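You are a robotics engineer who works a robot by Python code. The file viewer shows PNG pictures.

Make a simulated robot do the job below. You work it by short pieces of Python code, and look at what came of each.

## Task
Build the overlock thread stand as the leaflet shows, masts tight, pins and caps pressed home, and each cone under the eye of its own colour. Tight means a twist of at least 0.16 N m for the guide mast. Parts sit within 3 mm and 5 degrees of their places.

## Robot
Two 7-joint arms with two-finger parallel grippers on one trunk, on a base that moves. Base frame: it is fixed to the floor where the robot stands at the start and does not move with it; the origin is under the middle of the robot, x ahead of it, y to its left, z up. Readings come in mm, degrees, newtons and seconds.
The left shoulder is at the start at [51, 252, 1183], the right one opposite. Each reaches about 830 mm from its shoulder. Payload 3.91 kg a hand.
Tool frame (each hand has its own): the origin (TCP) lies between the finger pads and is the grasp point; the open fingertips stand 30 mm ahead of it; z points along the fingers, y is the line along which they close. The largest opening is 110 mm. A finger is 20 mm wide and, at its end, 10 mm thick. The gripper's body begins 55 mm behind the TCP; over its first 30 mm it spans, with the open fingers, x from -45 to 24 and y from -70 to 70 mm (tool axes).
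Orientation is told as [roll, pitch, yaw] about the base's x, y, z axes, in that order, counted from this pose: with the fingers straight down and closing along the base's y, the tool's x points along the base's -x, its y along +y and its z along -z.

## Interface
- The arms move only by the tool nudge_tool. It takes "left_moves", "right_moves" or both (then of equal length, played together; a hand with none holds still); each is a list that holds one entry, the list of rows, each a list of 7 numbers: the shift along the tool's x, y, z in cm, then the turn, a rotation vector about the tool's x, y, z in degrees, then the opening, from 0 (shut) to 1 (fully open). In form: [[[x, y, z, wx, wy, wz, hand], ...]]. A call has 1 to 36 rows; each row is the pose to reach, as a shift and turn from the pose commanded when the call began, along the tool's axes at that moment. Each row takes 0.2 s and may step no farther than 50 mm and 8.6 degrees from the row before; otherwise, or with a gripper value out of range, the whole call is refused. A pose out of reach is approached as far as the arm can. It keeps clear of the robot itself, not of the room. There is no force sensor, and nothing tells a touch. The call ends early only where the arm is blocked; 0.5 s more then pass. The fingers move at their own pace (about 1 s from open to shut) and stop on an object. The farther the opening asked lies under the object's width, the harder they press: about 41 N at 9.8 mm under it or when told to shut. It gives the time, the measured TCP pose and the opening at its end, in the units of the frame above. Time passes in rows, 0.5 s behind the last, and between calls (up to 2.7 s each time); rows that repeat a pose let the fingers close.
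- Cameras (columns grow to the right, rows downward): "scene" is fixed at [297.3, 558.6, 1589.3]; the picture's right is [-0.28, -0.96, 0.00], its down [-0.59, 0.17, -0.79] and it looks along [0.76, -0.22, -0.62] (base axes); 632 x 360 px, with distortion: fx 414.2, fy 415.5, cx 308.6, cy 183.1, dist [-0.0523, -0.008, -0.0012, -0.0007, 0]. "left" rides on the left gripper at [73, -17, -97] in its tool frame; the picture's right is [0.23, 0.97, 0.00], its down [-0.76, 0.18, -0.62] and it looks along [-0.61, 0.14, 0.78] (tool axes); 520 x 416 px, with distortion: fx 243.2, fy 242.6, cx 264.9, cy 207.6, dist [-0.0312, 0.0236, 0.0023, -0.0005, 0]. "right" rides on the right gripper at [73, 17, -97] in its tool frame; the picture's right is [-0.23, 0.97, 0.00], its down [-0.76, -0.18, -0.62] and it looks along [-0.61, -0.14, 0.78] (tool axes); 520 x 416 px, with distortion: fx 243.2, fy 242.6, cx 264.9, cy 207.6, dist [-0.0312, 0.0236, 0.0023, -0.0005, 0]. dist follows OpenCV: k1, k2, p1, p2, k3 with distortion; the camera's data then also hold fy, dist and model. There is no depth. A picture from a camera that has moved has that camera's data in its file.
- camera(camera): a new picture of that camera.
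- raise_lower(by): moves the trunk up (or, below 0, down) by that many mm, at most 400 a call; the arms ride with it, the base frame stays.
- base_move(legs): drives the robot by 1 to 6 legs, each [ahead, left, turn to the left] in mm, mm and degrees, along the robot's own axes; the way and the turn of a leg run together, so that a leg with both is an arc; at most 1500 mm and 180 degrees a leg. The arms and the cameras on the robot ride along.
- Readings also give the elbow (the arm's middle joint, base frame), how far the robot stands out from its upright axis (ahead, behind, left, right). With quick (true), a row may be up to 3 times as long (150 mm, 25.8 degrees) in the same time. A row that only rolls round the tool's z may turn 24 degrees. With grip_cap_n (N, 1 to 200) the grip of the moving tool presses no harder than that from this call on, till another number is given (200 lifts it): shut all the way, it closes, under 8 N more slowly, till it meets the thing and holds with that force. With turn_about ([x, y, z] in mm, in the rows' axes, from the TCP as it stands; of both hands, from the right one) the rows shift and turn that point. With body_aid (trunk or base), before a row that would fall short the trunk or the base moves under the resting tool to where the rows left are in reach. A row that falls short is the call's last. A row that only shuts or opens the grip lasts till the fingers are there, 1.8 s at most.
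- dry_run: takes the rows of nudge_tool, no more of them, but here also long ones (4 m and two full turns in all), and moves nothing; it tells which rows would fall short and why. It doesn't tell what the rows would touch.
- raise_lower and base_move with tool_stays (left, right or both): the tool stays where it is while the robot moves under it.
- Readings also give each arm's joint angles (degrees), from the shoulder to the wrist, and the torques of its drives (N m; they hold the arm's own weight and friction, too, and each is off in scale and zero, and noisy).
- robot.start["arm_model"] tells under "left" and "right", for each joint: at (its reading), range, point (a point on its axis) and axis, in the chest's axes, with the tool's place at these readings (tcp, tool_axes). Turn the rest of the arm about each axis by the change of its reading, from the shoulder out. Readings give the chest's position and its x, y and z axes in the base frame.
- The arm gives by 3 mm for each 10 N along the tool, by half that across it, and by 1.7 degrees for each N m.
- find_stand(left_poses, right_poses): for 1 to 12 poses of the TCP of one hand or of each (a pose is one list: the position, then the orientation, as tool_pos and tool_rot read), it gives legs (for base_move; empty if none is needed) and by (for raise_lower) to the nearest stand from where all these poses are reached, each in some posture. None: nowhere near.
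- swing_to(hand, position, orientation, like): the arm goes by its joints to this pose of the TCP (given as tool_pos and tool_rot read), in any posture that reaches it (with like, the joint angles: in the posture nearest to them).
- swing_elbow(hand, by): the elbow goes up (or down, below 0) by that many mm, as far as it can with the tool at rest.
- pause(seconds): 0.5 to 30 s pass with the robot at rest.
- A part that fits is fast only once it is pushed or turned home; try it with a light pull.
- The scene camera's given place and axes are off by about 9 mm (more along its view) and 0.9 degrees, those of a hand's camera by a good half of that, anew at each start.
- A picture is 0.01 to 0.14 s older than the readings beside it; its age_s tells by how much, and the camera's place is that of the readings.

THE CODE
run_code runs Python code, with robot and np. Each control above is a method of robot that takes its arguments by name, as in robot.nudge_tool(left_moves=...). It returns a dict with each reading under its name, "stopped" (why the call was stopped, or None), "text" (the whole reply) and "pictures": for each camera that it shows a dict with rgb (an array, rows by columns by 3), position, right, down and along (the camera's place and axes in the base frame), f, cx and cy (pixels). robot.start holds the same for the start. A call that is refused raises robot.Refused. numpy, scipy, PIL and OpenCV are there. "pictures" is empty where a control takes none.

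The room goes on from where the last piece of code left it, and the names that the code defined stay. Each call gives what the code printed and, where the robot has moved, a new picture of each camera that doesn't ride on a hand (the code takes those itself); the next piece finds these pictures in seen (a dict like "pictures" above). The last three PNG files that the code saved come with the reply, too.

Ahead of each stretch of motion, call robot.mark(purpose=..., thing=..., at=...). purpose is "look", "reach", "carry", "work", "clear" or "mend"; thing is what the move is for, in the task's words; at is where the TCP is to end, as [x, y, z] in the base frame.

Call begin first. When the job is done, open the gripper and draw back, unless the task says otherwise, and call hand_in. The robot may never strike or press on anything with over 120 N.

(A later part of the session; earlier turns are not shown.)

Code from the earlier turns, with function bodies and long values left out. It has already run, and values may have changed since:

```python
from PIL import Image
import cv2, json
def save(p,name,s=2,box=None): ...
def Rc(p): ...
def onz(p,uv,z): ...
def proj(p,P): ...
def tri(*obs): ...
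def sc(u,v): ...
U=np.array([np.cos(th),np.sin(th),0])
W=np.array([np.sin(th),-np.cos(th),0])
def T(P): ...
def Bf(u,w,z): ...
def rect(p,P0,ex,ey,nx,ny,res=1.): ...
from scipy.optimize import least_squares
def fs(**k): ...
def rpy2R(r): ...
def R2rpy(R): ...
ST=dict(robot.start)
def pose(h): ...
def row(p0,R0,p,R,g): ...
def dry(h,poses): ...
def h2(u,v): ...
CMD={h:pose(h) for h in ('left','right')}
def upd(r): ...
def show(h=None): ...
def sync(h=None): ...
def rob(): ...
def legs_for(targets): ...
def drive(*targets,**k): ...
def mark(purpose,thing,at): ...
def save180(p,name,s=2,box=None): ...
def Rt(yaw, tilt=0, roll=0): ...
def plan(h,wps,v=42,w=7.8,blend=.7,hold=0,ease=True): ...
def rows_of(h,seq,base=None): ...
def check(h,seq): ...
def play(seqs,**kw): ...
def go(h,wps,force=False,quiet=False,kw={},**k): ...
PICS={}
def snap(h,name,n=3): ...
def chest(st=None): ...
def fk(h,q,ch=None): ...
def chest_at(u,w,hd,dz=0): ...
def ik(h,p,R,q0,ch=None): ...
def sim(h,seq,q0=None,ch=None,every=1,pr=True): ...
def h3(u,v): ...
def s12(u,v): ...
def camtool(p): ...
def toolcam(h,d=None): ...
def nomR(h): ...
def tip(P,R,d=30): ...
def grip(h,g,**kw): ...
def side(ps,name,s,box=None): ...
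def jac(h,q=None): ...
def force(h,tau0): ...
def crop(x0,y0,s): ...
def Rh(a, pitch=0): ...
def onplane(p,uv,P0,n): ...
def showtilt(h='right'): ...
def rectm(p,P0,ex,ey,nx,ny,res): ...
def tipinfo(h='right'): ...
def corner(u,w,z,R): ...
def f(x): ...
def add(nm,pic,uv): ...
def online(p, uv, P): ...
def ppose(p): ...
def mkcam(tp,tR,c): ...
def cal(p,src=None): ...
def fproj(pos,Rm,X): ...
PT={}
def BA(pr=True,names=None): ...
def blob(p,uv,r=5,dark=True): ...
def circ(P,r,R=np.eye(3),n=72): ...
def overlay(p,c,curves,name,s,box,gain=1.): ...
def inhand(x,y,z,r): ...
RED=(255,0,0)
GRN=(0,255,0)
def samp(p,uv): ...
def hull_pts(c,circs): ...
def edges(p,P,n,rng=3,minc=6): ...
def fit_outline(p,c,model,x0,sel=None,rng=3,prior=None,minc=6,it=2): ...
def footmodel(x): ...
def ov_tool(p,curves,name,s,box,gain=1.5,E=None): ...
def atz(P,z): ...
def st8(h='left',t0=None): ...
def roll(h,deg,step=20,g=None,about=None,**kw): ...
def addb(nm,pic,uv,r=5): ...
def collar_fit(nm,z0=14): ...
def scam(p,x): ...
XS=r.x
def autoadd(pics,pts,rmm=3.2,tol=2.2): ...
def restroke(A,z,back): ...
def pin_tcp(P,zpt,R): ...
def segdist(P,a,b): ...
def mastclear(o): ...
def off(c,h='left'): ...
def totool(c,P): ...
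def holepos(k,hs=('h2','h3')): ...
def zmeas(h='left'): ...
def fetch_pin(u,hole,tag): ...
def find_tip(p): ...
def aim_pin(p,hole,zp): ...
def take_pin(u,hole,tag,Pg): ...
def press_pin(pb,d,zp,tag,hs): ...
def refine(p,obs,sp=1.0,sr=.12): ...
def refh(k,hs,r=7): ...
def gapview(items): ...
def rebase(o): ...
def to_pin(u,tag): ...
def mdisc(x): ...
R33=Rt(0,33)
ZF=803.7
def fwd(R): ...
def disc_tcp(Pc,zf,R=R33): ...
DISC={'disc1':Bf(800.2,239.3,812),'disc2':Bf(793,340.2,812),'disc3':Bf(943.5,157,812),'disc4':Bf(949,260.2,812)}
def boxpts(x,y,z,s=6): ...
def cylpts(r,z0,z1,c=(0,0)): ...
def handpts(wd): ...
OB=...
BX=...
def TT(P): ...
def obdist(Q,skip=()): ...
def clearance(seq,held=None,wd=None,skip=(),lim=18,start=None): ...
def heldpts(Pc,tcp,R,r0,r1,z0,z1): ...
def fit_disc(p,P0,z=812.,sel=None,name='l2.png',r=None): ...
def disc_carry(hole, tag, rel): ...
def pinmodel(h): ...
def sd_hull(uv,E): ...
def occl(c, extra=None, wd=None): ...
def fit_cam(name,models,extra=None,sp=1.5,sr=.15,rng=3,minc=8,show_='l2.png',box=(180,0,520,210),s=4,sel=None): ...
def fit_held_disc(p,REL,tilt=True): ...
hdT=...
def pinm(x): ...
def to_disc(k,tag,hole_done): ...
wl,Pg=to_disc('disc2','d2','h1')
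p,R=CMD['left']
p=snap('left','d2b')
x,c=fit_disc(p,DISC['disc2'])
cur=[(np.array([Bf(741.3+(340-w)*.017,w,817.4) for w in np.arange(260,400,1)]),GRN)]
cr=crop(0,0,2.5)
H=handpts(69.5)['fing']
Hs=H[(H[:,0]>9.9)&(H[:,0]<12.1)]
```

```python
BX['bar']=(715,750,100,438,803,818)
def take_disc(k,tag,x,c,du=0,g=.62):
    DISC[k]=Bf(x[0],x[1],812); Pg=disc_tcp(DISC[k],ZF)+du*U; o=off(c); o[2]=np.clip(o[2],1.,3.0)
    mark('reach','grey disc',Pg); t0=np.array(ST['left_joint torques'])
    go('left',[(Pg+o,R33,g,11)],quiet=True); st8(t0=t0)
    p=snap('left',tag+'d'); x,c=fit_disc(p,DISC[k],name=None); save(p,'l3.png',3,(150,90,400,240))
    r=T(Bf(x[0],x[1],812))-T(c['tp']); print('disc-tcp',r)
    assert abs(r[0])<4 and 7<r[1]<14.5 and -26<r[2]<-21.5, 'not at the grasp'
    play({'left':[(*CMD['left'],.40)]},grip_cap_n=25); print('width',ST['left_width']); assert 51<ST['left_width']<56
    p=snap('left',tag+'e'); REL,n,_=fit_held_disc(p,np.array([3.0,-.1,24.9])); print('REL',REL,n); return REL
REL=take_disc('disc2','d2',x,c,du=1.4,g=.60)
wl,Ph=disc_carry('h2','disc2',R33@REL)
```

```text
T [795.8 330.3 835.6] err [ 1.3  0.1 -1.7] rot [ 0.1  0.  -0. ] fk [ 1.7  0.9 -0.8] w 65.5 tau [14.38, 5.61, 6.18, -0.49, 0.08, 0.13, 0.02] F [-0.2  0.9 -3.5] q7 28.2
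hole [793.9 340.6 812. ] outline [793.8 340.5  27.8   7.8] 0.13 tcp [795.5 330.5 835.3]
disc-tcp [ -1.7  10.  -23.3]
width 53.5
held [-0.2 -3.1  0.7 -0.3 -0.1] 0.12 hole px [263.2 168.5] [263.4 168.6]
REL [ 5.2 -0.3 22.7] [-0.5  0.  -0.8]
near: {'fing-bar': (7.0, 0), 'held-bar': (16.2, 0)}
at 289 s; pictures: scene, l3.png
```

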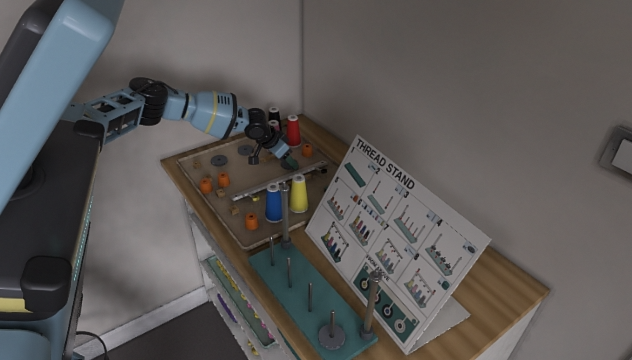

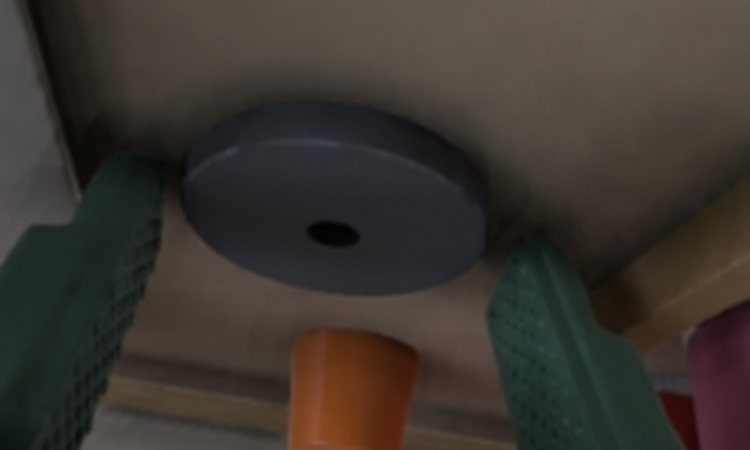

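```python
LOS=np.array([-67,17,124])/142.; REL=REL+1.6*LOS; OB.pop('disc2',None)
wl,Ph=disc_carry('h2','disc2',R33@REL)
mark('carry','grey disc',atz(Ph,848.5)); go('left',wl,blend=.6,quiet=True); st8()
def pin_seen(p,c,h,M):
    # the pin as a vertical rod, from its outline in this picture
    u,w,_=T(PT[h]); sel=lambda P,n:~M[np.clip(P[:,1].round().astype(int),0,415),np.clip(P[:,0].round().astype(int),0,519)]&(P[:,1]>4)
    x,res,E=fit_outline(p,c,lambda y:pinm([y[0],y[1],y[2],y[1]]),[u,w,u],sel=sel,rng=2.5,it=3,prior=lambda y:np.array([y[2]-y[0]])*.1); return x,res
def aim_disc(tag,hole,REL):
    p=snap('left',tag); c=cal(p); r_,n_,mm=fit_held_disc(p,REL); r_=r_+1.6*LOS; C=c['tp']+c['tR']@r_
    M=occl(c,(np.concatenate(mm)-c['tp'])@c['tR']); x,res=pin_seen(p,c,hole,M)
    print('REL',r_,'disc',T(C),'pin foot u,w, top u',x.round(2),round(res,2))
    P,n,_=hull_pts(c,pinm([x[0],x[1],x[2],x[1]])); box=(190,0,350,200); s_=5; im=overlay(p,c,[(q,RED) for q in mm[::3]],None,s_,box,1.3)
    for q in (P[::3]+.5-np.array(box[:2]))*s_-.5: cv2.circle(im,(int(q[0]*16),int(q[1]*16)),16,GRN,-1,cv2.LINE_AA,4)
    Image.fromarray(im).save('l.png')
    d=Bf(x[2],.6*x[1]+.4*T(PT[hole])[1],0)-atz(C,0); print('d',T(d)-T([0,0,0])); return d,C[2]-8
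d,zb=aim_disc('d2f','h2',REL)
```

```text
near: {'fing-bar': (7.0, 0), 'held-bar': (16.4, 0)}
T [285.6  58.2 960.4] err [ 0.9  1.8 -1.9] rot [0.1 0.3 0.1] fk [ 0.8  1.7 -0. ] w 53.5 tau [18.69, -0.36, 8.36, 1.72, -0.43, -0.28, 0.17] F  q7 108.0
held [-0.1 -1.1  0.5  0.2 -0.2] 0.12 hole px [261.3 168.4] [263.4 168.4]
REL [ 4.4 -0.  24.5] disc [285.3  68.2 938. ] pin foot u,w, top u [284.7  67.  285.2] 0.29
d [-0.1 -1.7  0. ]
at 293 s; pictures: scene, l.png
```

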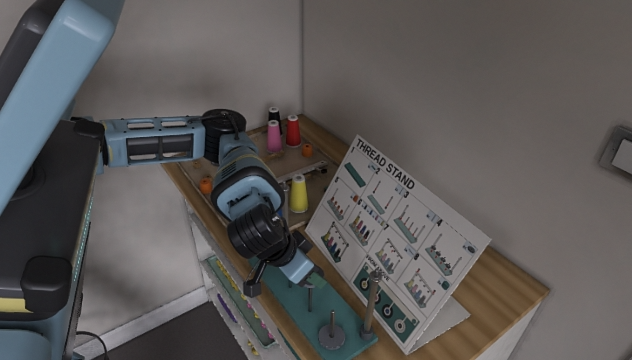

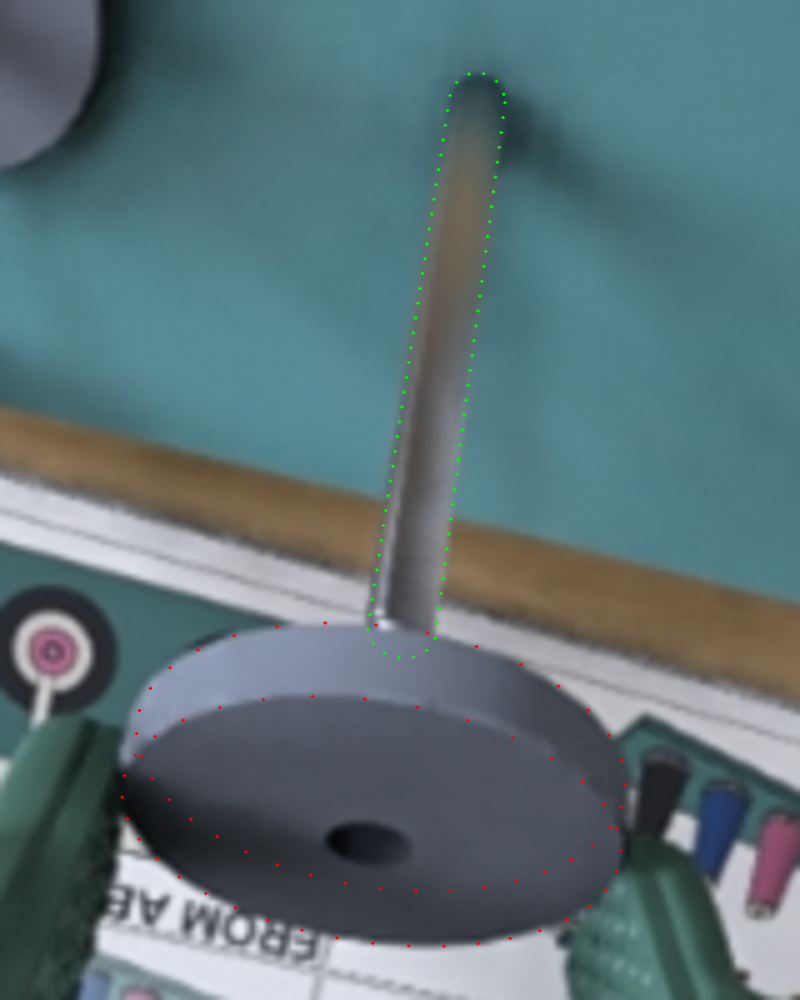

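```python
def put_disc(tag,d,zb):
    Pi=CMD['left'][0]+d; z0=CMD['left'][0][2]; e0=zmeas()-z0
    mark('carry','grey disc',atz(Pi,848.5)); t0=np.array(ST['left_joint torques'])
    go('left',[(atz(Pi,z0-(zb-916)),R33,None,8),(atz(Pi,z0-(zb-904)),R33,None,4)],blend=0,quiet=True); st8(t0=t0)
    p=snap('left',tag+'g'); save(p,'l3.png',5,(190,100,350,210)); e1=zmeas()-CMD['left'][0][2]; F=force('left',t0)
    r_,n_,mm=fit_held_disc(p,REL); print('e',round(e0,1),round(e1,1),'moved in hand',r_+1.6*LOS-REL)
    assert e1-e0<3 and F[2]>-8 and np.linalg.norm(r_+1.6*LOS-REL)<2.5, 'not on the pin'
    zc=848.6-np.clip(e1,-1.5,1)
    go('left',[(atz(Pi,862),R33,None,22),(atz(Pi,zc),R33,None,9)],blend=.3,quiet=True); st8(t0=t0)
    p=snap('left',tag+'h'); save(p,'l.png',2)
put_disc('d2',-.5*U-1.5*W,zb)
```

```text
T [286.   56.  936.6] err [1.8 1.1 0.3] rot [0.1 0.3 0.1] fk [1.5 2.1 1.5] w 53.5 tau [17.68, 0.37, 7.84, 1.63, -0.48, -0.12, 0.11] F [-0.8  1.6 -2.7] q7 108.7
held [-0.1 -1.1  0.5  0.2 -0.5] 0.12 hole px [258.5 169.3] [263.4 168.5]
e -1.2 0.7 moved in hand [-0.1  0.1  0.3]
T [284.5  56.3 849.3] err [0.4 1.4 1.4] rot [0.1 0.4 0.1] fk [0.9 2.8 1.9] w 53.5 tau [16.53, 0.23, 6.62, 2.61, -0.35, -0.14, 0.09] F [-0.3  0.7 -3.9] q7 110.8
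at 296 s; pictures: scene, l3.png, l.png
```

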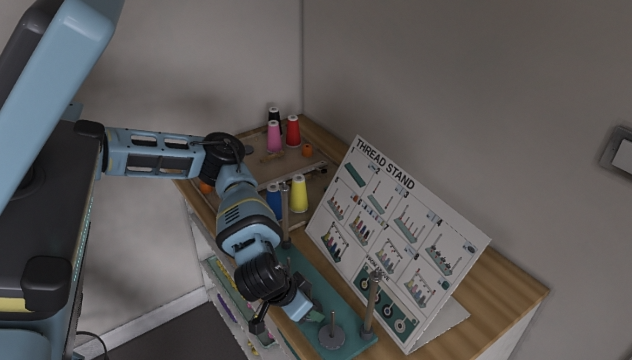

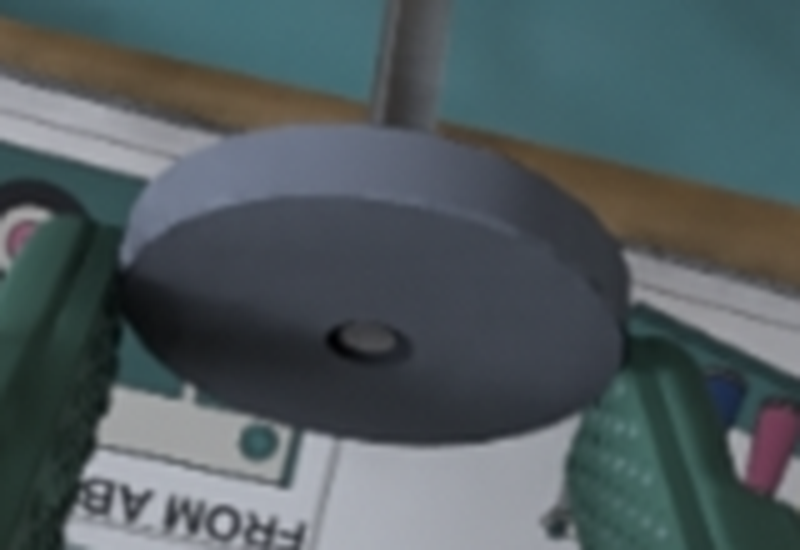

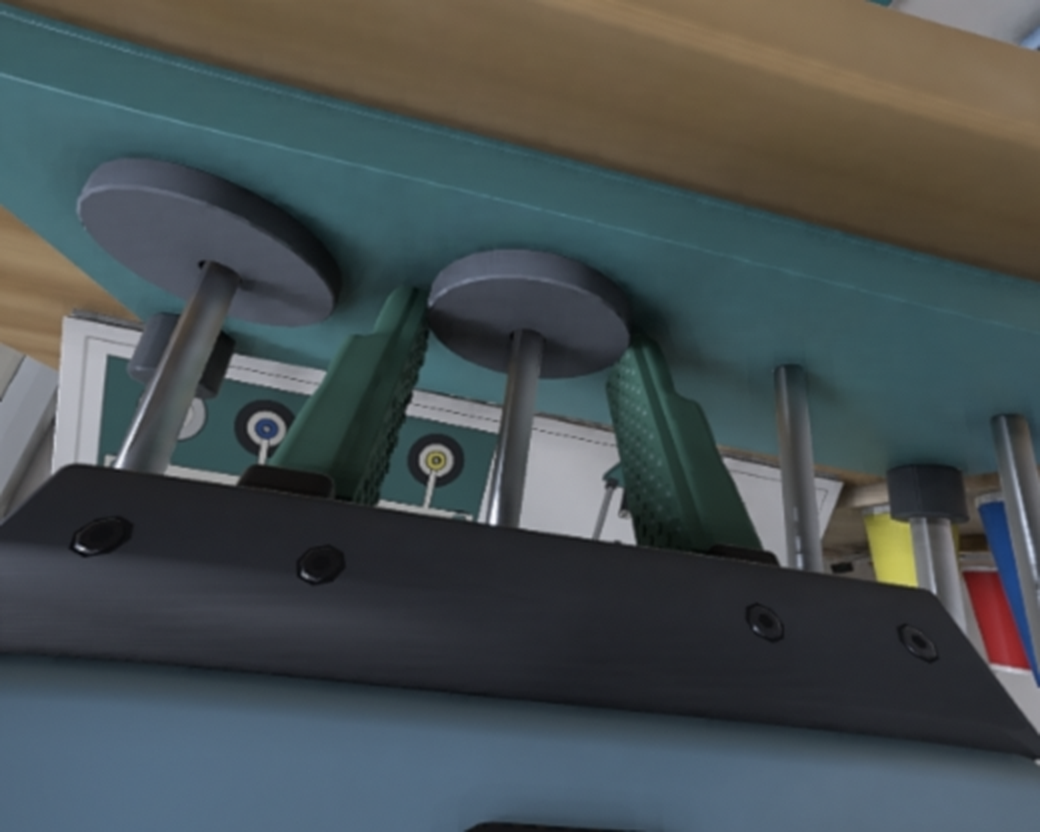

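```python
wl,Pg=to_disc('disc3','d3','h2')
```

```text
near: {'fing-Dh2': (5.7, 0), 'fing-disc3': (6.1, 22), 'fing-Dh1': (7.5, 0), 'body-pin2': (7.5, 0), 'body-pin1': (10.6, 0), 'body-pin3': (11.1, 0), 'fing-pin2': (14.6, 3), 'fing-pin3': (16.1, 3)}
mast 128 elbow u 957 q4 140
at 296 s; pictures: none, as the robot has not moved
```

```python
p,R=CMD['left']; mark('clear','grey disc',p+[0,0,110]); play({'left':[(p,R,.62)]})
mark('reach','grey disc',Pg); go('left',wl,blend=.55,quiet=True); st8()
p=snap('left','d3a'); save(p,'l.png'); x,c=fit_disc(p,DISC['disc3'])
```

```text
T [943.9 148.2 868. ] err [ 0.4  1.2 -0.3] rot [-0.   0.1  0. ] fk [ 1.6  0.1 -2. ] w 70.1 tau [3.21, 5.96, 7.01, -0.61, -0.02, 0.47, 0.1] F  q7 16.5
hole [942.7 158.2 812. ] outline [943.  158.   28.    7.5] 0.13 tcp [943.9 148.1 867.7]
at 301 s; pictures: scene, l.png, l2.png
```

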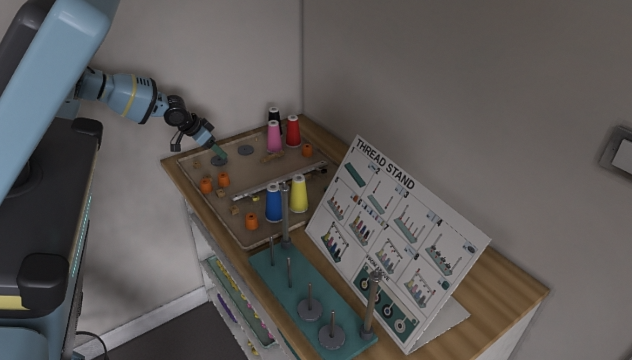

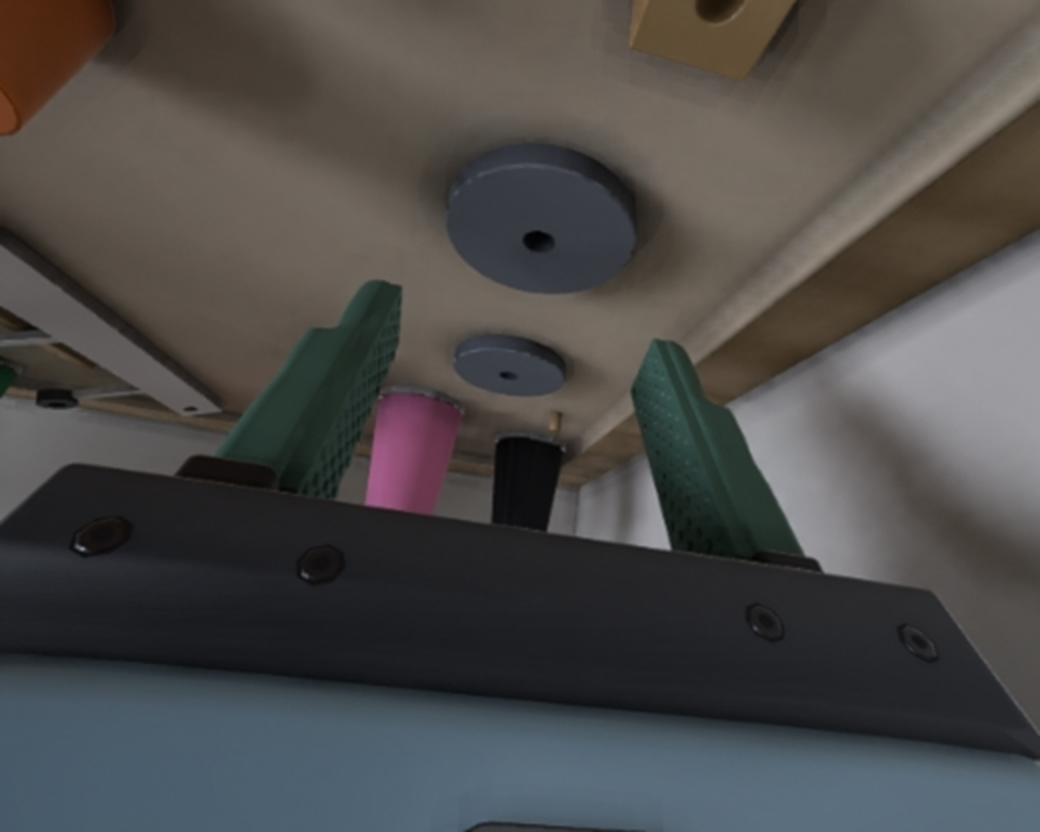

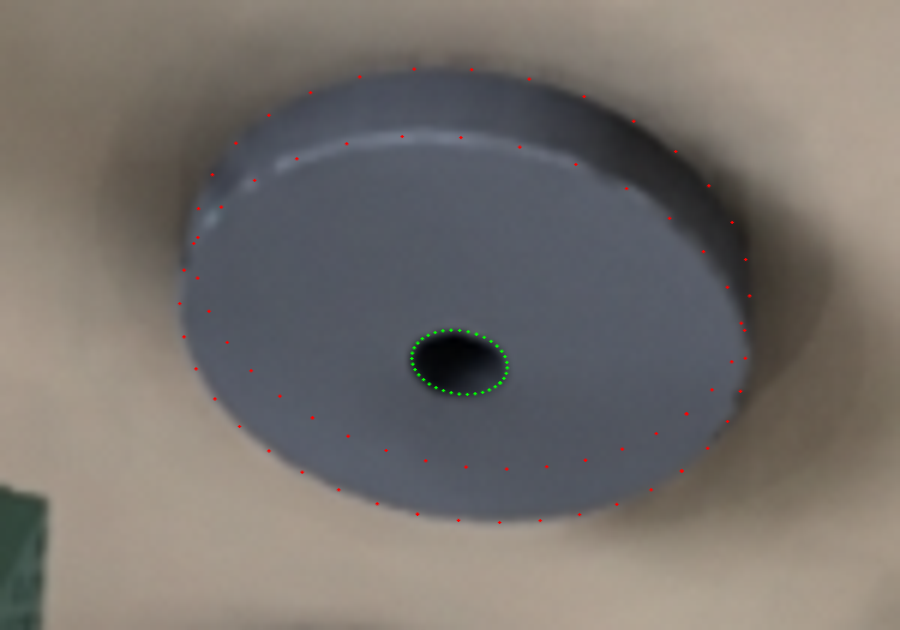

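```python
rob(); p=snap('left','d3b'); x,c=fit_disc(p,DISC['disc3'],name=None)
REL=take_disc('disc3','d3',x,c)+1.6*LOS; OB.pop('disc3',None)
wl,Ph=disc_carry('h3','disc3',R33@REL)
mark('carry','grey disc',atz(Ph,848.5)); go('left',wl,blend=.6,quiet=True); st8()
d,zb=aim_disc('d3f','h3',REL)
```

```text
robot [ 402.5 -421.1] heading -91.0 chest [ 395.3 -392.  1192.8] pitch -0.4 out [390.0, 280.0, 751.0, 613.0] travel [-442.0, 73.0] t 301.4
hole [942.7 158.2 812. ] outline [943.  157.9  28.    7.4] 0.13 tcp [943.9 148.1 867.7]
T [943.7 146.7 834.8] err [ 1.1 -0.1 -1.5] rot [-0.   0.1  0. ] fk [ 2.1 -0.9 -1.3] w 68.0 tau [3.68, 6.08, 6.82, -0.96, 0.01, 0.41, 0.11] F [ 0.3 -0.1  0.1] q7 19.6
hole [943.1 157.5 812. ] outline [943.2 157.1  27.7   7.5] 0.13 tcp [943.8 147.  835. ]
disc-tcp [ -0.6  10.1 -23. ]
width 54.8
held [-0.  -1.9  0.8 -0.2 -0.2] 0.12 hole px [262.9 169.7] [263.2 169.8]
REL [ 4.1 -0.1 23.3] [-0.5  0.  -0.8]
near: {}
T [365.5  56.3 962.3] err [1.  1.1 0.1] rot [-0.   0.1  0.2] fk [ 1.6 -0.1 -1.8] w 54.8 tau [16.79, 1.1, 7.36, 1.99, -0.48, -0.21, 0.04] F  q7 108.5
held [-0.1 -1.3  0.6  0.2 -0.4] 0.12 hole px [261.3 169.6] [263.3 169.7]
REL [ 3.4  0.1 24.8] disc [365.4  67.2 939.5] pin foot u,w, top u [365.   67.2 364.5] 0.51
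d [-0.9 -0.5  0. ]
at 308 s; pictures: scene, l3.png, l.png
```

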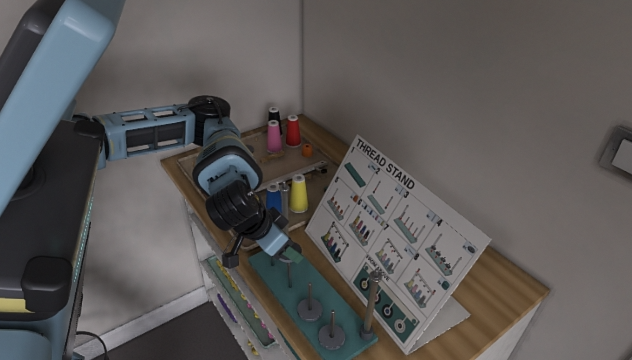

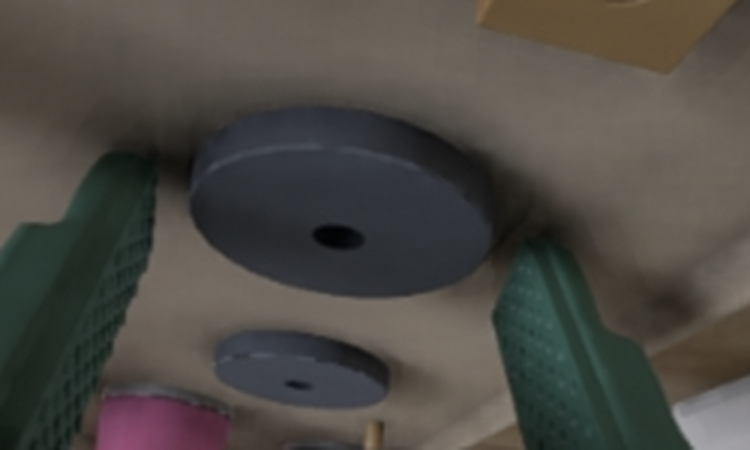

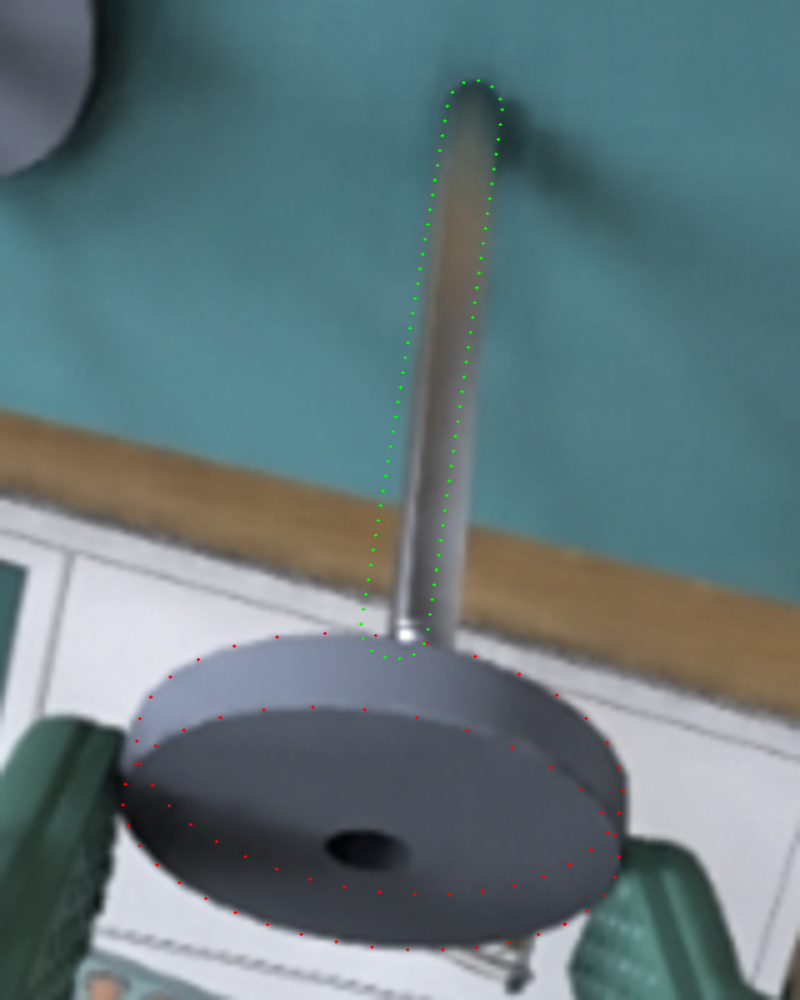

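```python
def rod_axis(p,h,z0=835,z1=900,M=None,rng=9,x0=None):
    # centre line of a pin from both side edges; gives the sideways offsets (mm) at several heights
    c=cal(p); out=[]
    for z in np.linspace(z0,z1,14):
        P=atz(PT[h],z); v=P-c['position']; n=np.cross([0,0,1.],v); n/=np.linalg.norm(n)
        t=np.arange(-11,11.01,.1); uv=proj(c,P+t[:,None]*n)
        if (uv<2).any() or (uv[:,0]>517).any() or (M is not None and M[np.clip(uv[:,1].astype(int),0,415),uv[:,0].astype(int)].any()): continue
        S=samp(p,uv); G=np.linalg.norm(S[8:]-S[:-8],axis=1); tt=t[4:-4]; k=78
        sc=np.sqrt(G[k:]*G[:-k]); j=sc.argmax(); out.append((z,tt[j]+k*.05))
    return np.array(out),n
ims=[]
for k in ['q4b','q4e','d1f','d1g','d2f','d2g','d3f']:
    p=PICS[k]; c=cal(p); P,n,_=hull_pts(c,pinmodel('h3')); x0,y0=P.min(0)-14; x1,y1=P.max(0)+14
    box=(int(max(x0,0)),int(max(y0,0)),int(min(x1,520)),int(y1)); s_=5
    im=overlay(p,c,[],None,s_,box,1.3)
    for q in (P[::3]+.5-np.array(box[:2]))*s_-.5: cv2.circle(im,(int(q[0]*16),int(q[1]*16)),16,GRN,-1,cv2.LINE_AA,4)
    ims.append(np.pad(im,((0,900-im.shape[0]),(0,0),(0,0))))
Image.fromarray(np.concatenate(ims[1:3]+ims[4:5]+ims[6:],1)).save('l.png')
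s=snap('scene','s308',5); cs=scam(s,XS)
ims=[overlay(PICS[k],cs,[(circ(atz(PT[h],911.7),4),RED) for h in ['h1','h2','h3','h4']]+[(circ(PT[h],4),GRN) for h in ['h1','h2','h3','h4']],None,8,(262,228,325,320),1.6) for k in ['s264','s269','s308']]
Image.fromarray(np.concatenate(ims,1)).save('s.png')
```

```text
at 308 s; pictures: l.png, s.png
```

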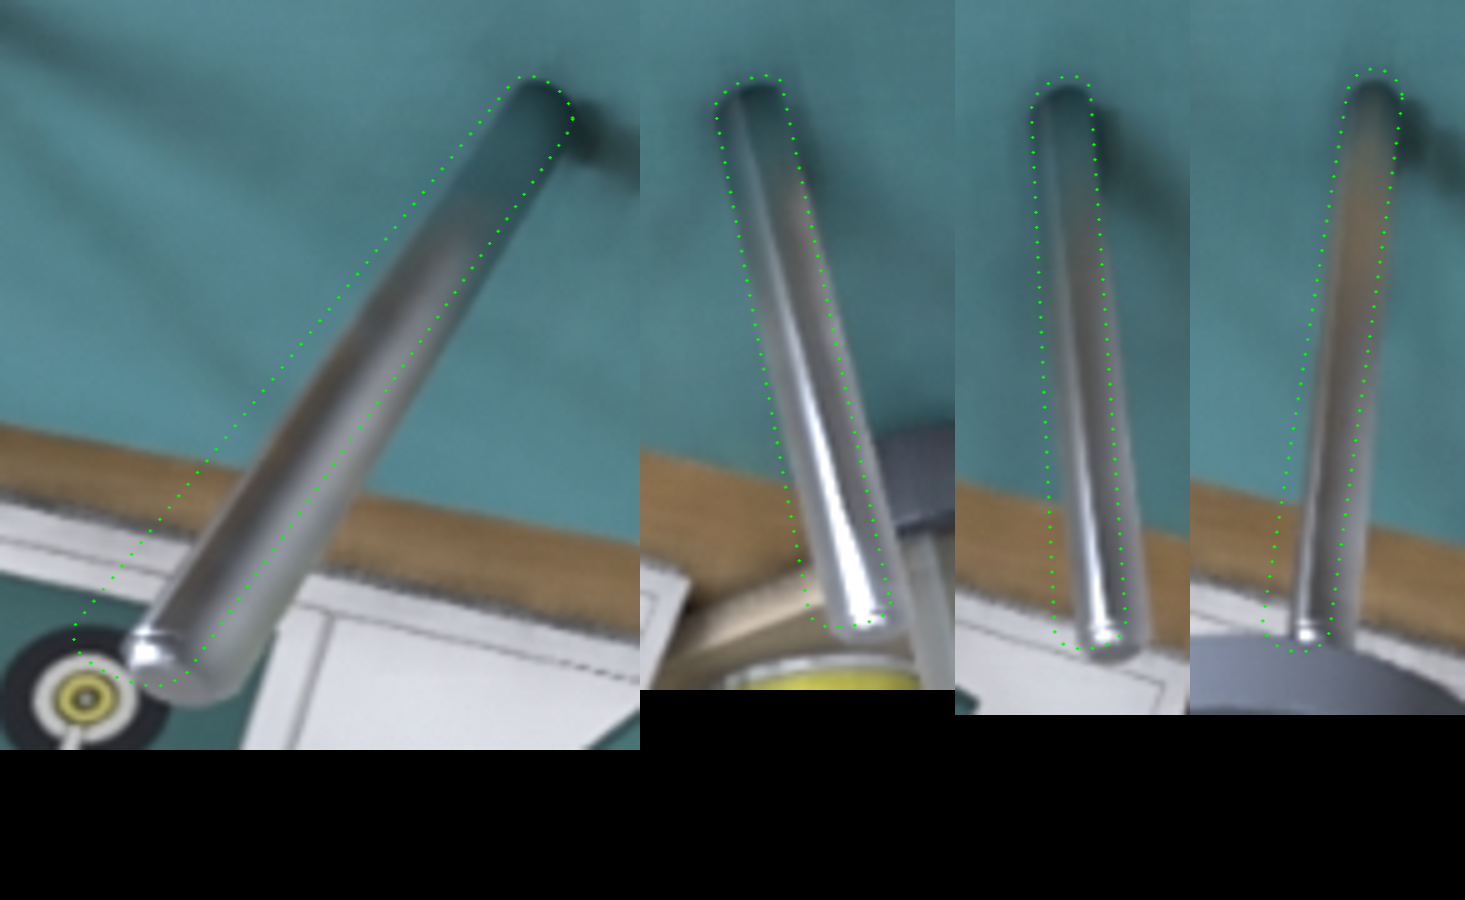

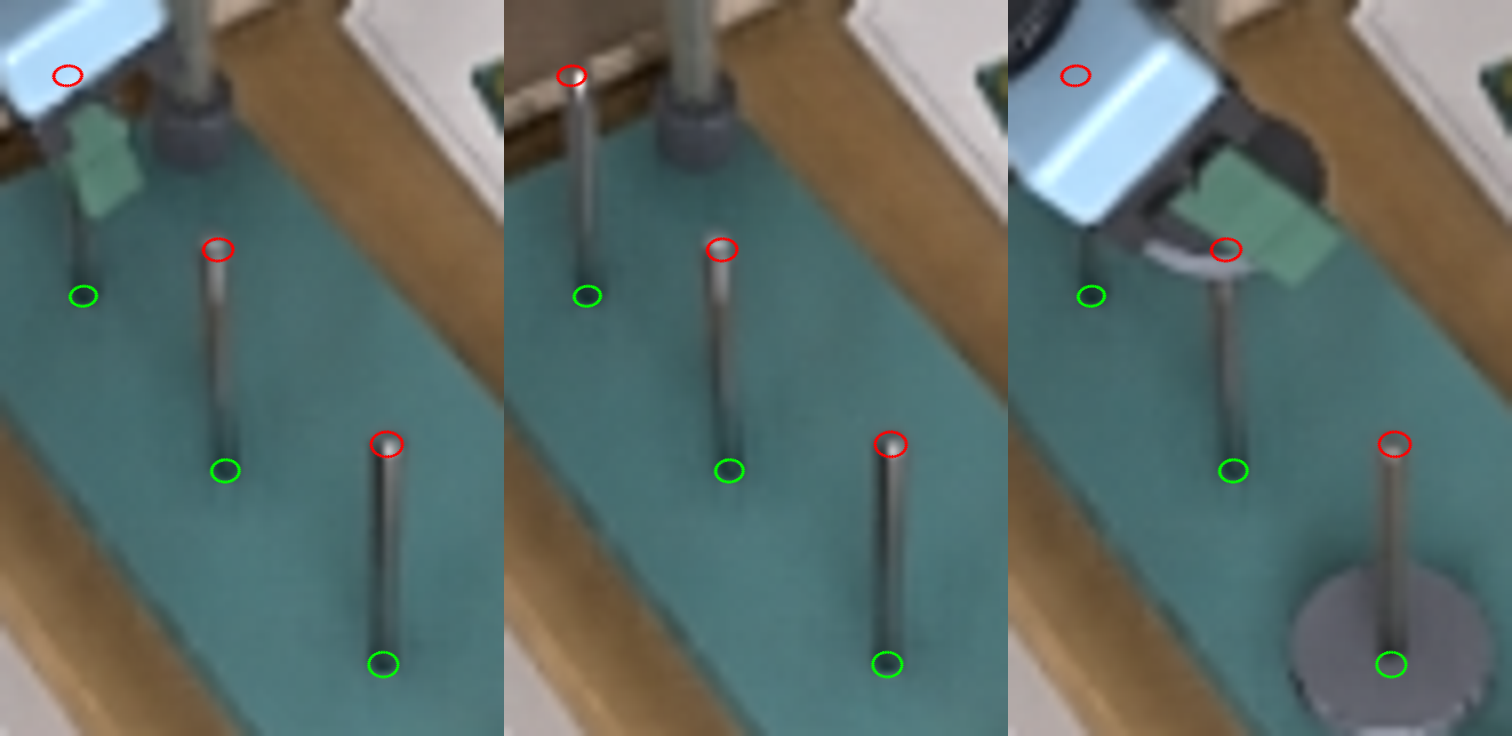

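```python
def pinm3(x,foot):
    A=Bf(foot[0],foot[1],817.4);B=Bf(*x); a=(B-A)/np.linalg.norm(B-A)
    return [circ(A,4),circ(B-1.5*a,4),circ(B-.4*a,3.5),circ(B,2.5)]
def fit_pin_multi(h,keys,x0):
    x=np.array(x0,float); feet={k:T(PT[h])[:2].copy() for k in keys}; sh={k:np.zeros(2) for k in keys}; ims=[]
    for it in range(4):
        Es={}
        for k in keys:
            p=PICS[k]; c=cal(p); P,n,_=hull_pts(c,pinm3(x+np.r_[sh[k],0],T(PT[h])[:2]+sh[k])); M=occl(c,hdT if k[0]=='d' else None)
            kk=(P[:,0]>5)&(P[:,0]<514)&(P[:,1]>5); P=P[kk];n=n[kk]; kk=~M[P[:,1].astype(int),P[:,0].astype(int)]
            E,ok=edges(p,P[kk],n[kk],2.5 if it<2 else 1.6,7); Es[k]=(c,E[ok])
        def f(y):
            r=[]
            for i,k in enumerate(keys):
                s2=y[3+2*i:5+2*i]; c,E=Es[k]; X=np.concatenate(pinm3(y[:3]+np.r_[s2,0],T(PT[h])[:2]+s2)); r+=[sd_hull(proj(c,X),E),s2*.3]
            return np.concatenate(r)
        r=least_squares(f,np.r_[x,np.concatenate([sh[k] for k in keys])],loss='soft_l1',f_scale=.4); x=r.x[:3]
        for i,k in enumerate(keys): sh[k]=r.x[3+2*i:5+2*i]
    print(h,'top',x.round(2),'shifts',{k:v.round(1).tolist() for k,v in sh.items()},'res',np.median(np.abs(r.fun)).round(2)); return x
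fit_pin_multi('h3',['q4b','q4e','d1f','d1g','d2f','d2g','d3f'],[367.5,66.5,911.7])
fit_pin_multi('h2',['q3b','q3e','d1f','d1g','d2f'],[284.5,65.8,911.7])
fit_pin_multi('h1',['q2b','q2e','d1f'],[204.5,65.8,911.7])
fit_pin_multi('h4',['d2f','d3f'],[444.5,66.8,911.7])
save(PICS['d3f'],'l.png')
```

```text
h3 top [368.5  65.7 912.7] shifts {'q4b': [-0.1, 0.2], 'q4e': [0.6, 0.4], 'd1f': [1.0, 1.0], 'd1g': [1.0, 0.8], 'd2f': [0.5, 1.0], 'd2g': [1.5, 0.8], 'd3f': [-0.0, 1.5]} res 0.37
h2 top [285.2  66.  912.3] shifts {'q3b': [0.2, 0.4], 'q3e': [0.1, -1.7], 'd1f': [-0.0, 1.1], 'd1g': [0.2, 0.9], 'd2f': [0.1, 1.2]} res 0.31
h1 top [205.   65.5 912.8] shifts {'q2b': [0.0, 0.5], 'q2e': [1.1, 0.4], 'd1f': [-0.4, 1.1]} res 0.2
h4 top [445.7  67.3 909.5] shifts {'d2f': [0.5, 1.3], 'd3f': [0.2, 1.6]} res 0.19
at 308 s; pictures: l.png
```

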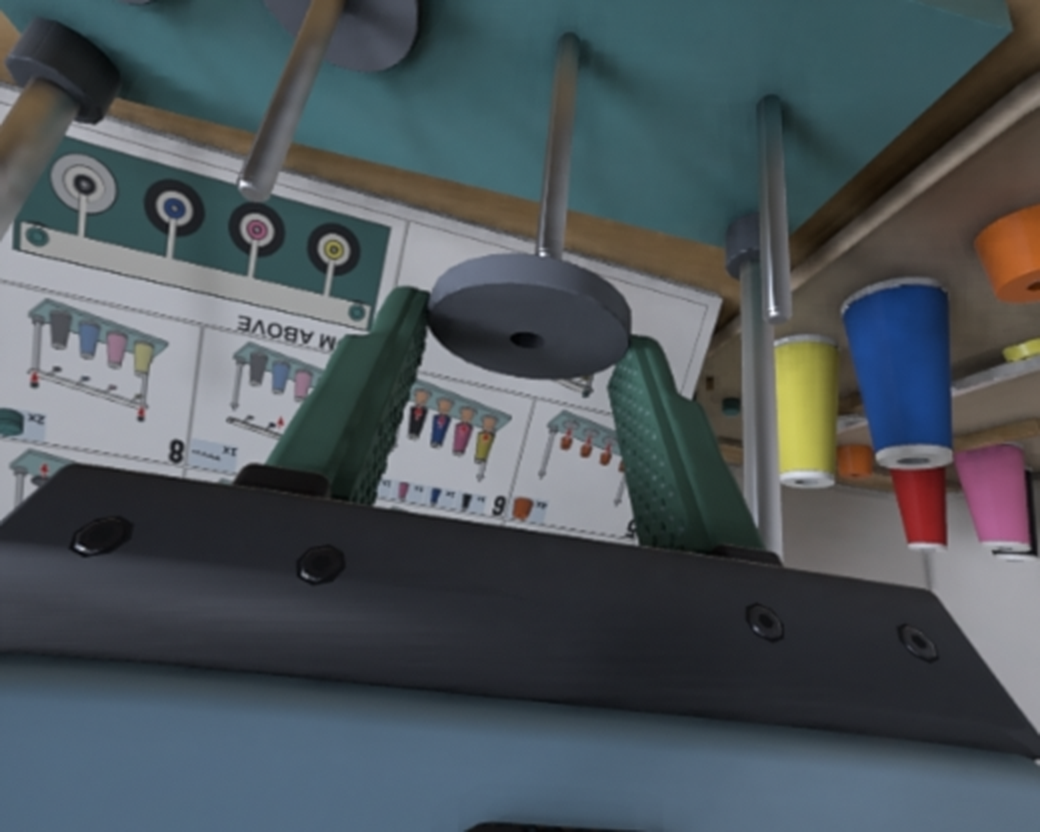

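```python
d=(368.3-365.4)*U+(66.9-67.2)*W
Pi=CMD['left'][0]+d; z0=CMD['left'][0][2]
mark('carry','grey disc',atz(Pi-3.5*U,848.5)); t0=np.array(ST['left_joint torques'])
go('left',[(atz(Pi,z0-(zb-917)),R33,None,8),(atz(Pi,z0-(zb-904)),R33,None,4)],blend=0,quiet=True); st8(t0=t0)
p=snap('left','d3g'); save(p,'l.png',5,(190,20,350,210))
```

```text
T [369.   53.7 933.7] err [ 1.6 -1.2 -1. ] rot [-0.1  0.2  0.1] fk [ 1.8 -1.2 -1.3] w 54.8 tau [16.53, 1.06, 7.49, 1.54, -0.47, -0.24, 0.09] F [ 0.1  0.4 -0.6] q7 109.6
at 309 s; pictures: scene, l.png
```

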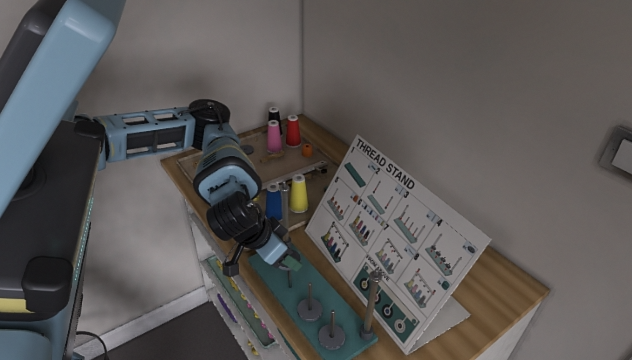

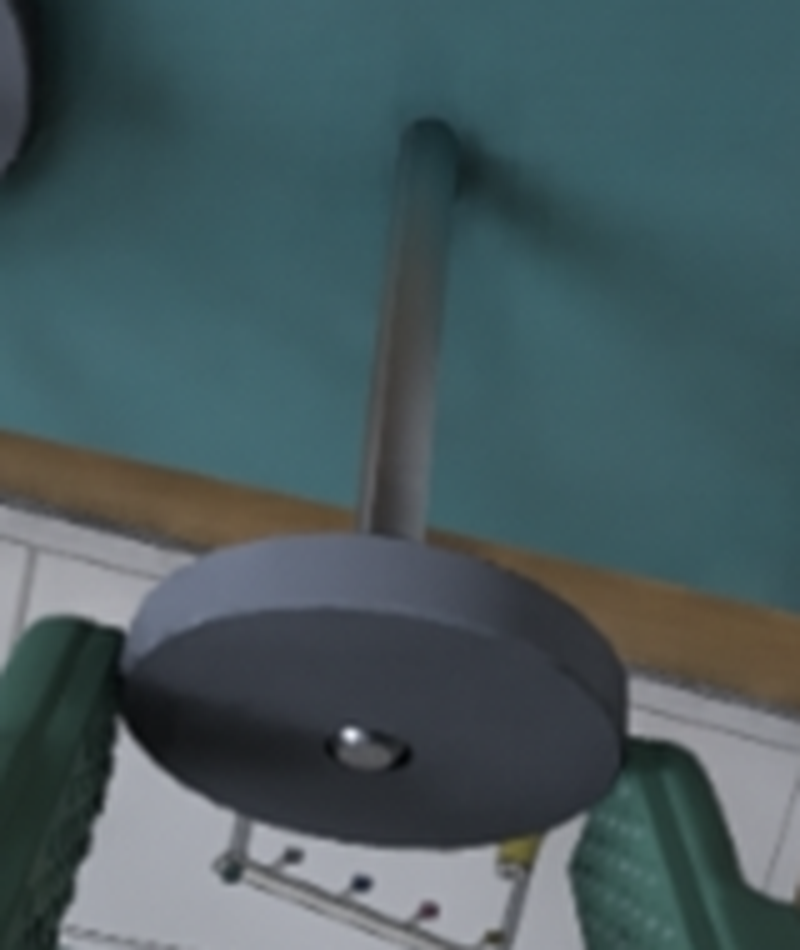

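```python
Pi=CMD['left'][0]-4.6*U+.6*W
go('left',[(atz(Pi,922),R33,None,4)],quiet=True); st8(t0=t0)
p=snap('left','d3g2'); c=cal(p)
P,n,_=hull_pts(c,pinmodel('h3')); box=(190,20,350,230); s_=5; im=overlay(p,c,[],None,s_,box,1.3)
for q in (P[::3]+.5-np.array(box[:2]))*s_-.5: cv2.circle(im,(int(q[0]*16),int(q[1]*16)),16,GRN,-1,cv2.LINE_AA,4)
Image.fromarray(im).save('l.png')
```

```text
T [362.1  57.1 922.4] err [-0.7  1.6  0.4] rot [-0.1  0.2  0.1] fk [-0.5  0.8 -0.7] w 54.8 tau [16.29, 0.24, 7.45, 2.53, -0.49, -0.24, 0.17] F [-0.  -1.   0.8] q7 109.6
at 311 s; pictures: scene, l.png
```

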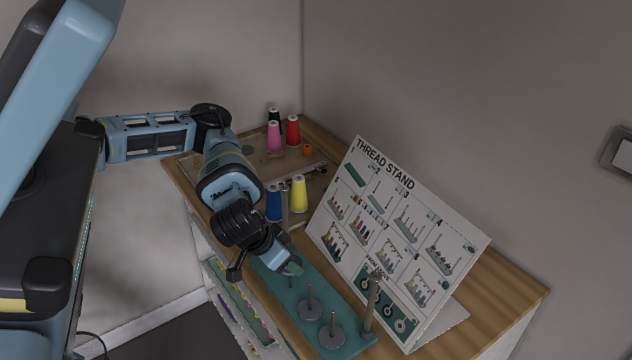

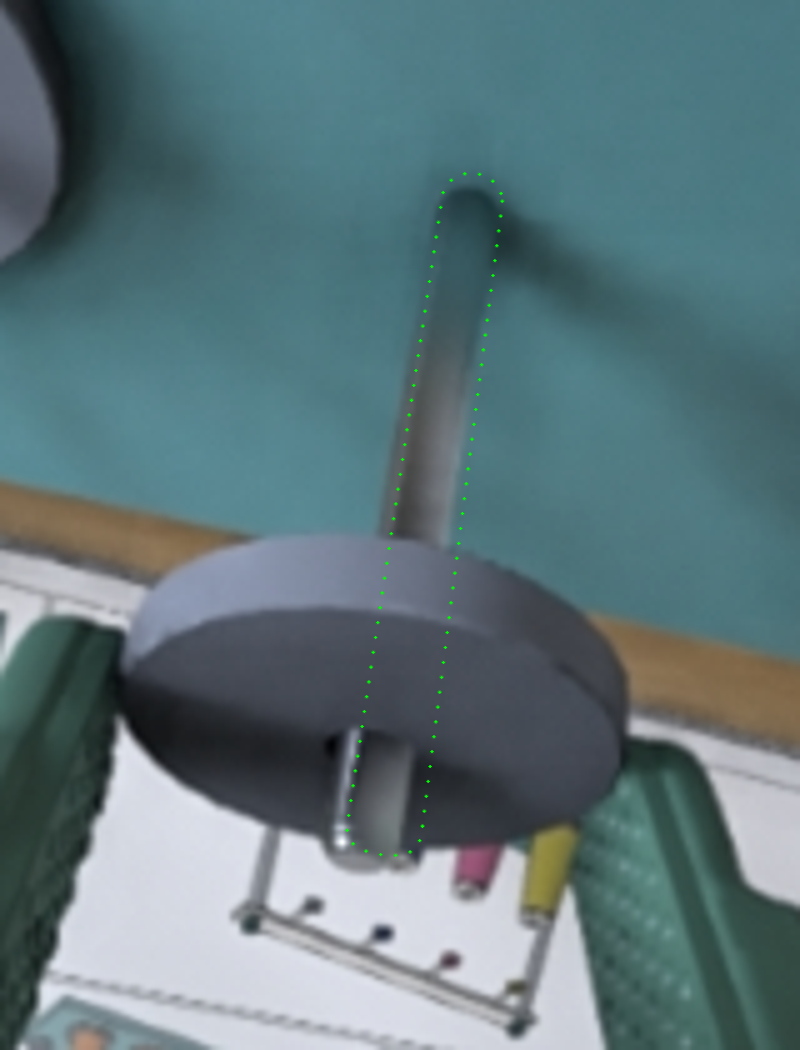

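```python
Pi=CMD['left'][0]+1.6*U-.3*W
go('left',[(atz(Pi,914),R33,None,8),(atz(Pi,862),R33,None,20),(atz(Pi,848.8),R33,None,9)],blend=.3,quiet=True); st8(t0=t0)
p=snap('left','d3h'); c=cal(p)
def pin_overlay(p,c,hs,name,box=(0,0,520,300),s_=3,models=None):
    im=overlay(p,c,[],None,s_,box,1.3)
    for m in (models or [pinmodel(h) for h in hs]):
        P,n,_=hull_pts(c,m)
        for q in (P[::3]+.5-np.array(box[:2]))*s_-.5: cv2.circle(im,(int(q[0]*16),int(q[1]*16)),16,GRN,-1,cv2.LINE_AA,4)
    Image.fromarray(im).save(name)
pin_overlay(p,c,['h2','h3','h4'],'l.png')
```

```text
T [364.4  55.9 849.5] err [0.  0.7 0.7] rot [-0.   0.1  0.1] fk [ 0.2 -0.3 -1.3] w 54.8 tau [16.09, 0.24, 6.82, 2.78, -0.24, -0.2, 0.12] F [ 0.3 -2.1  0.5] q7 111.1
at 312 s; pictures: scene, l.png
```

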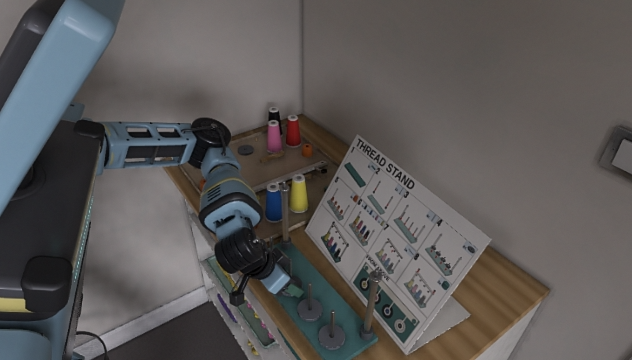

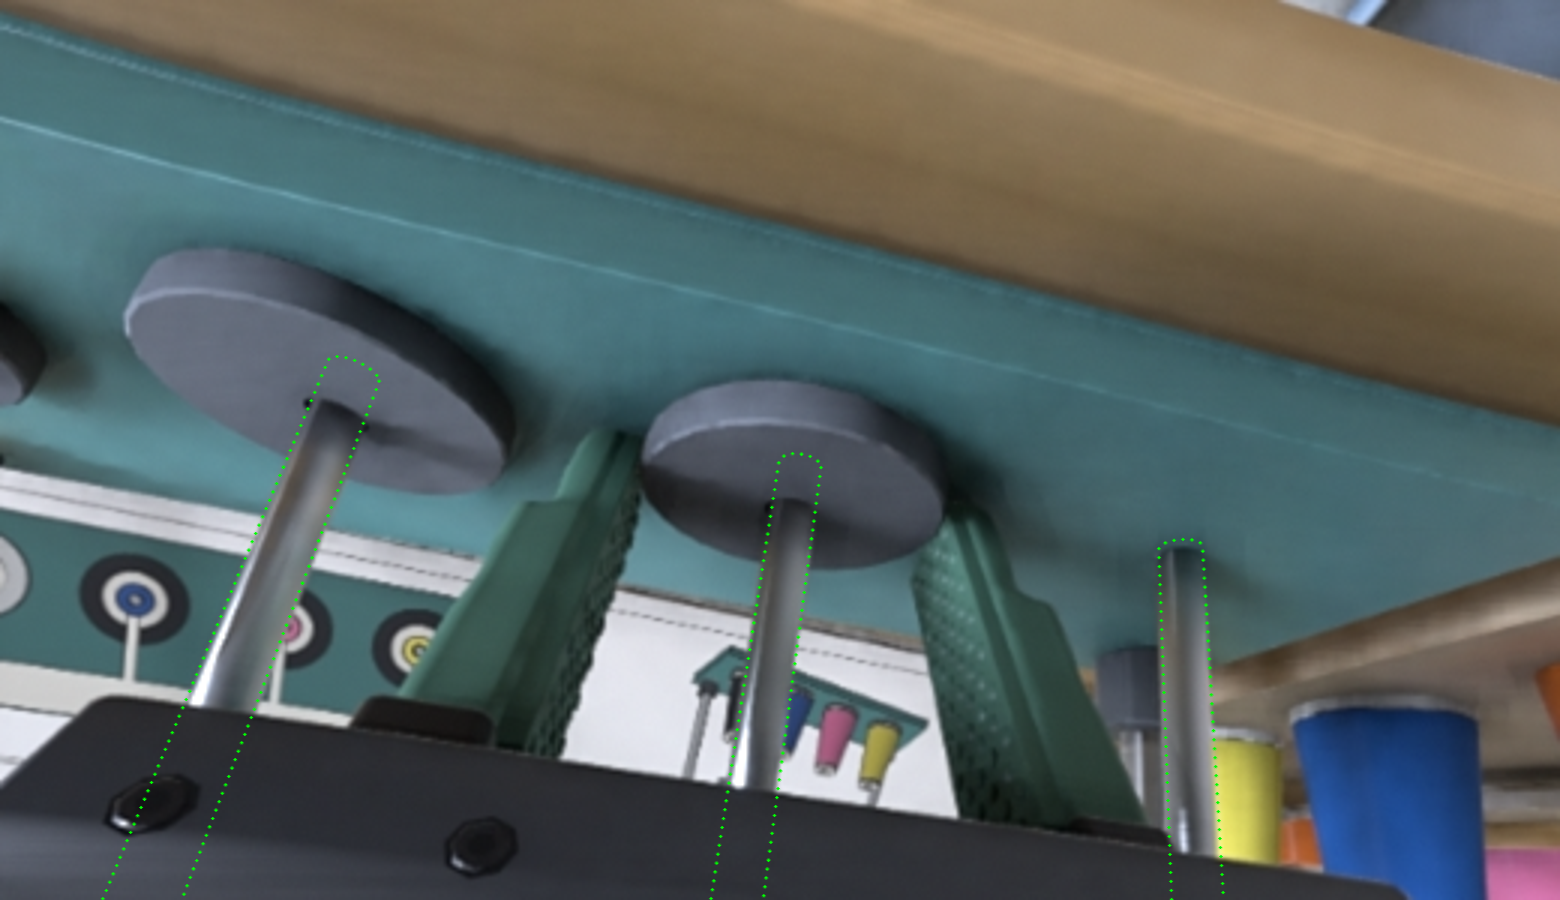

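```python
BX['rest']=(858,890,275,380,803,818)
wl,Pg=to_disc('disc4','d4','h3')
p,R=CMD['left']; mark('clear','grey disc',p+[0,0,110]); play({'left':[(p,R,.62)]})
mark('reach','grey disc',Pg); go('left',wl,blend=.55,quiet=True); st8()
p=snap('left','d4a'); save(p,'l.png'); x,c=fit_disc(p,DISC['disc4'])
```

```text
near: {'fing-Dh3': (5.9, 0), 'fing-disc4': (6.1, 21), 'fing-Dh2': (7.7, 0), 'body-pin3': (8.2, 0), 'body-pin2': (11.2, 0), 'body-pin4': (11.4, 0), 'fing-pin3': (14.5, 3), 'fing-rest': (14.9, 21), 'fing-pin4': (16.0, 3)}
mast 144 elbow u 941 q4 140
T [949.3 250.9 864.1] err [ 0.3  0.7 -4.2] rot [-0.1  0.   0.1] fk [ 1.1  1.4 -4.2] w 70.2 tau [9.6, 9.1, 7.19, -0.99, -0.04, 0.36, 0.16] F  q7 -1.0
hole [948.9 261.3 812. ] outline [949.  261.3  27.9   7.8] 0.15 tcp [949.2 251.2 864.2]
at 318 s; pictures: scene, l.png, l2.png
```

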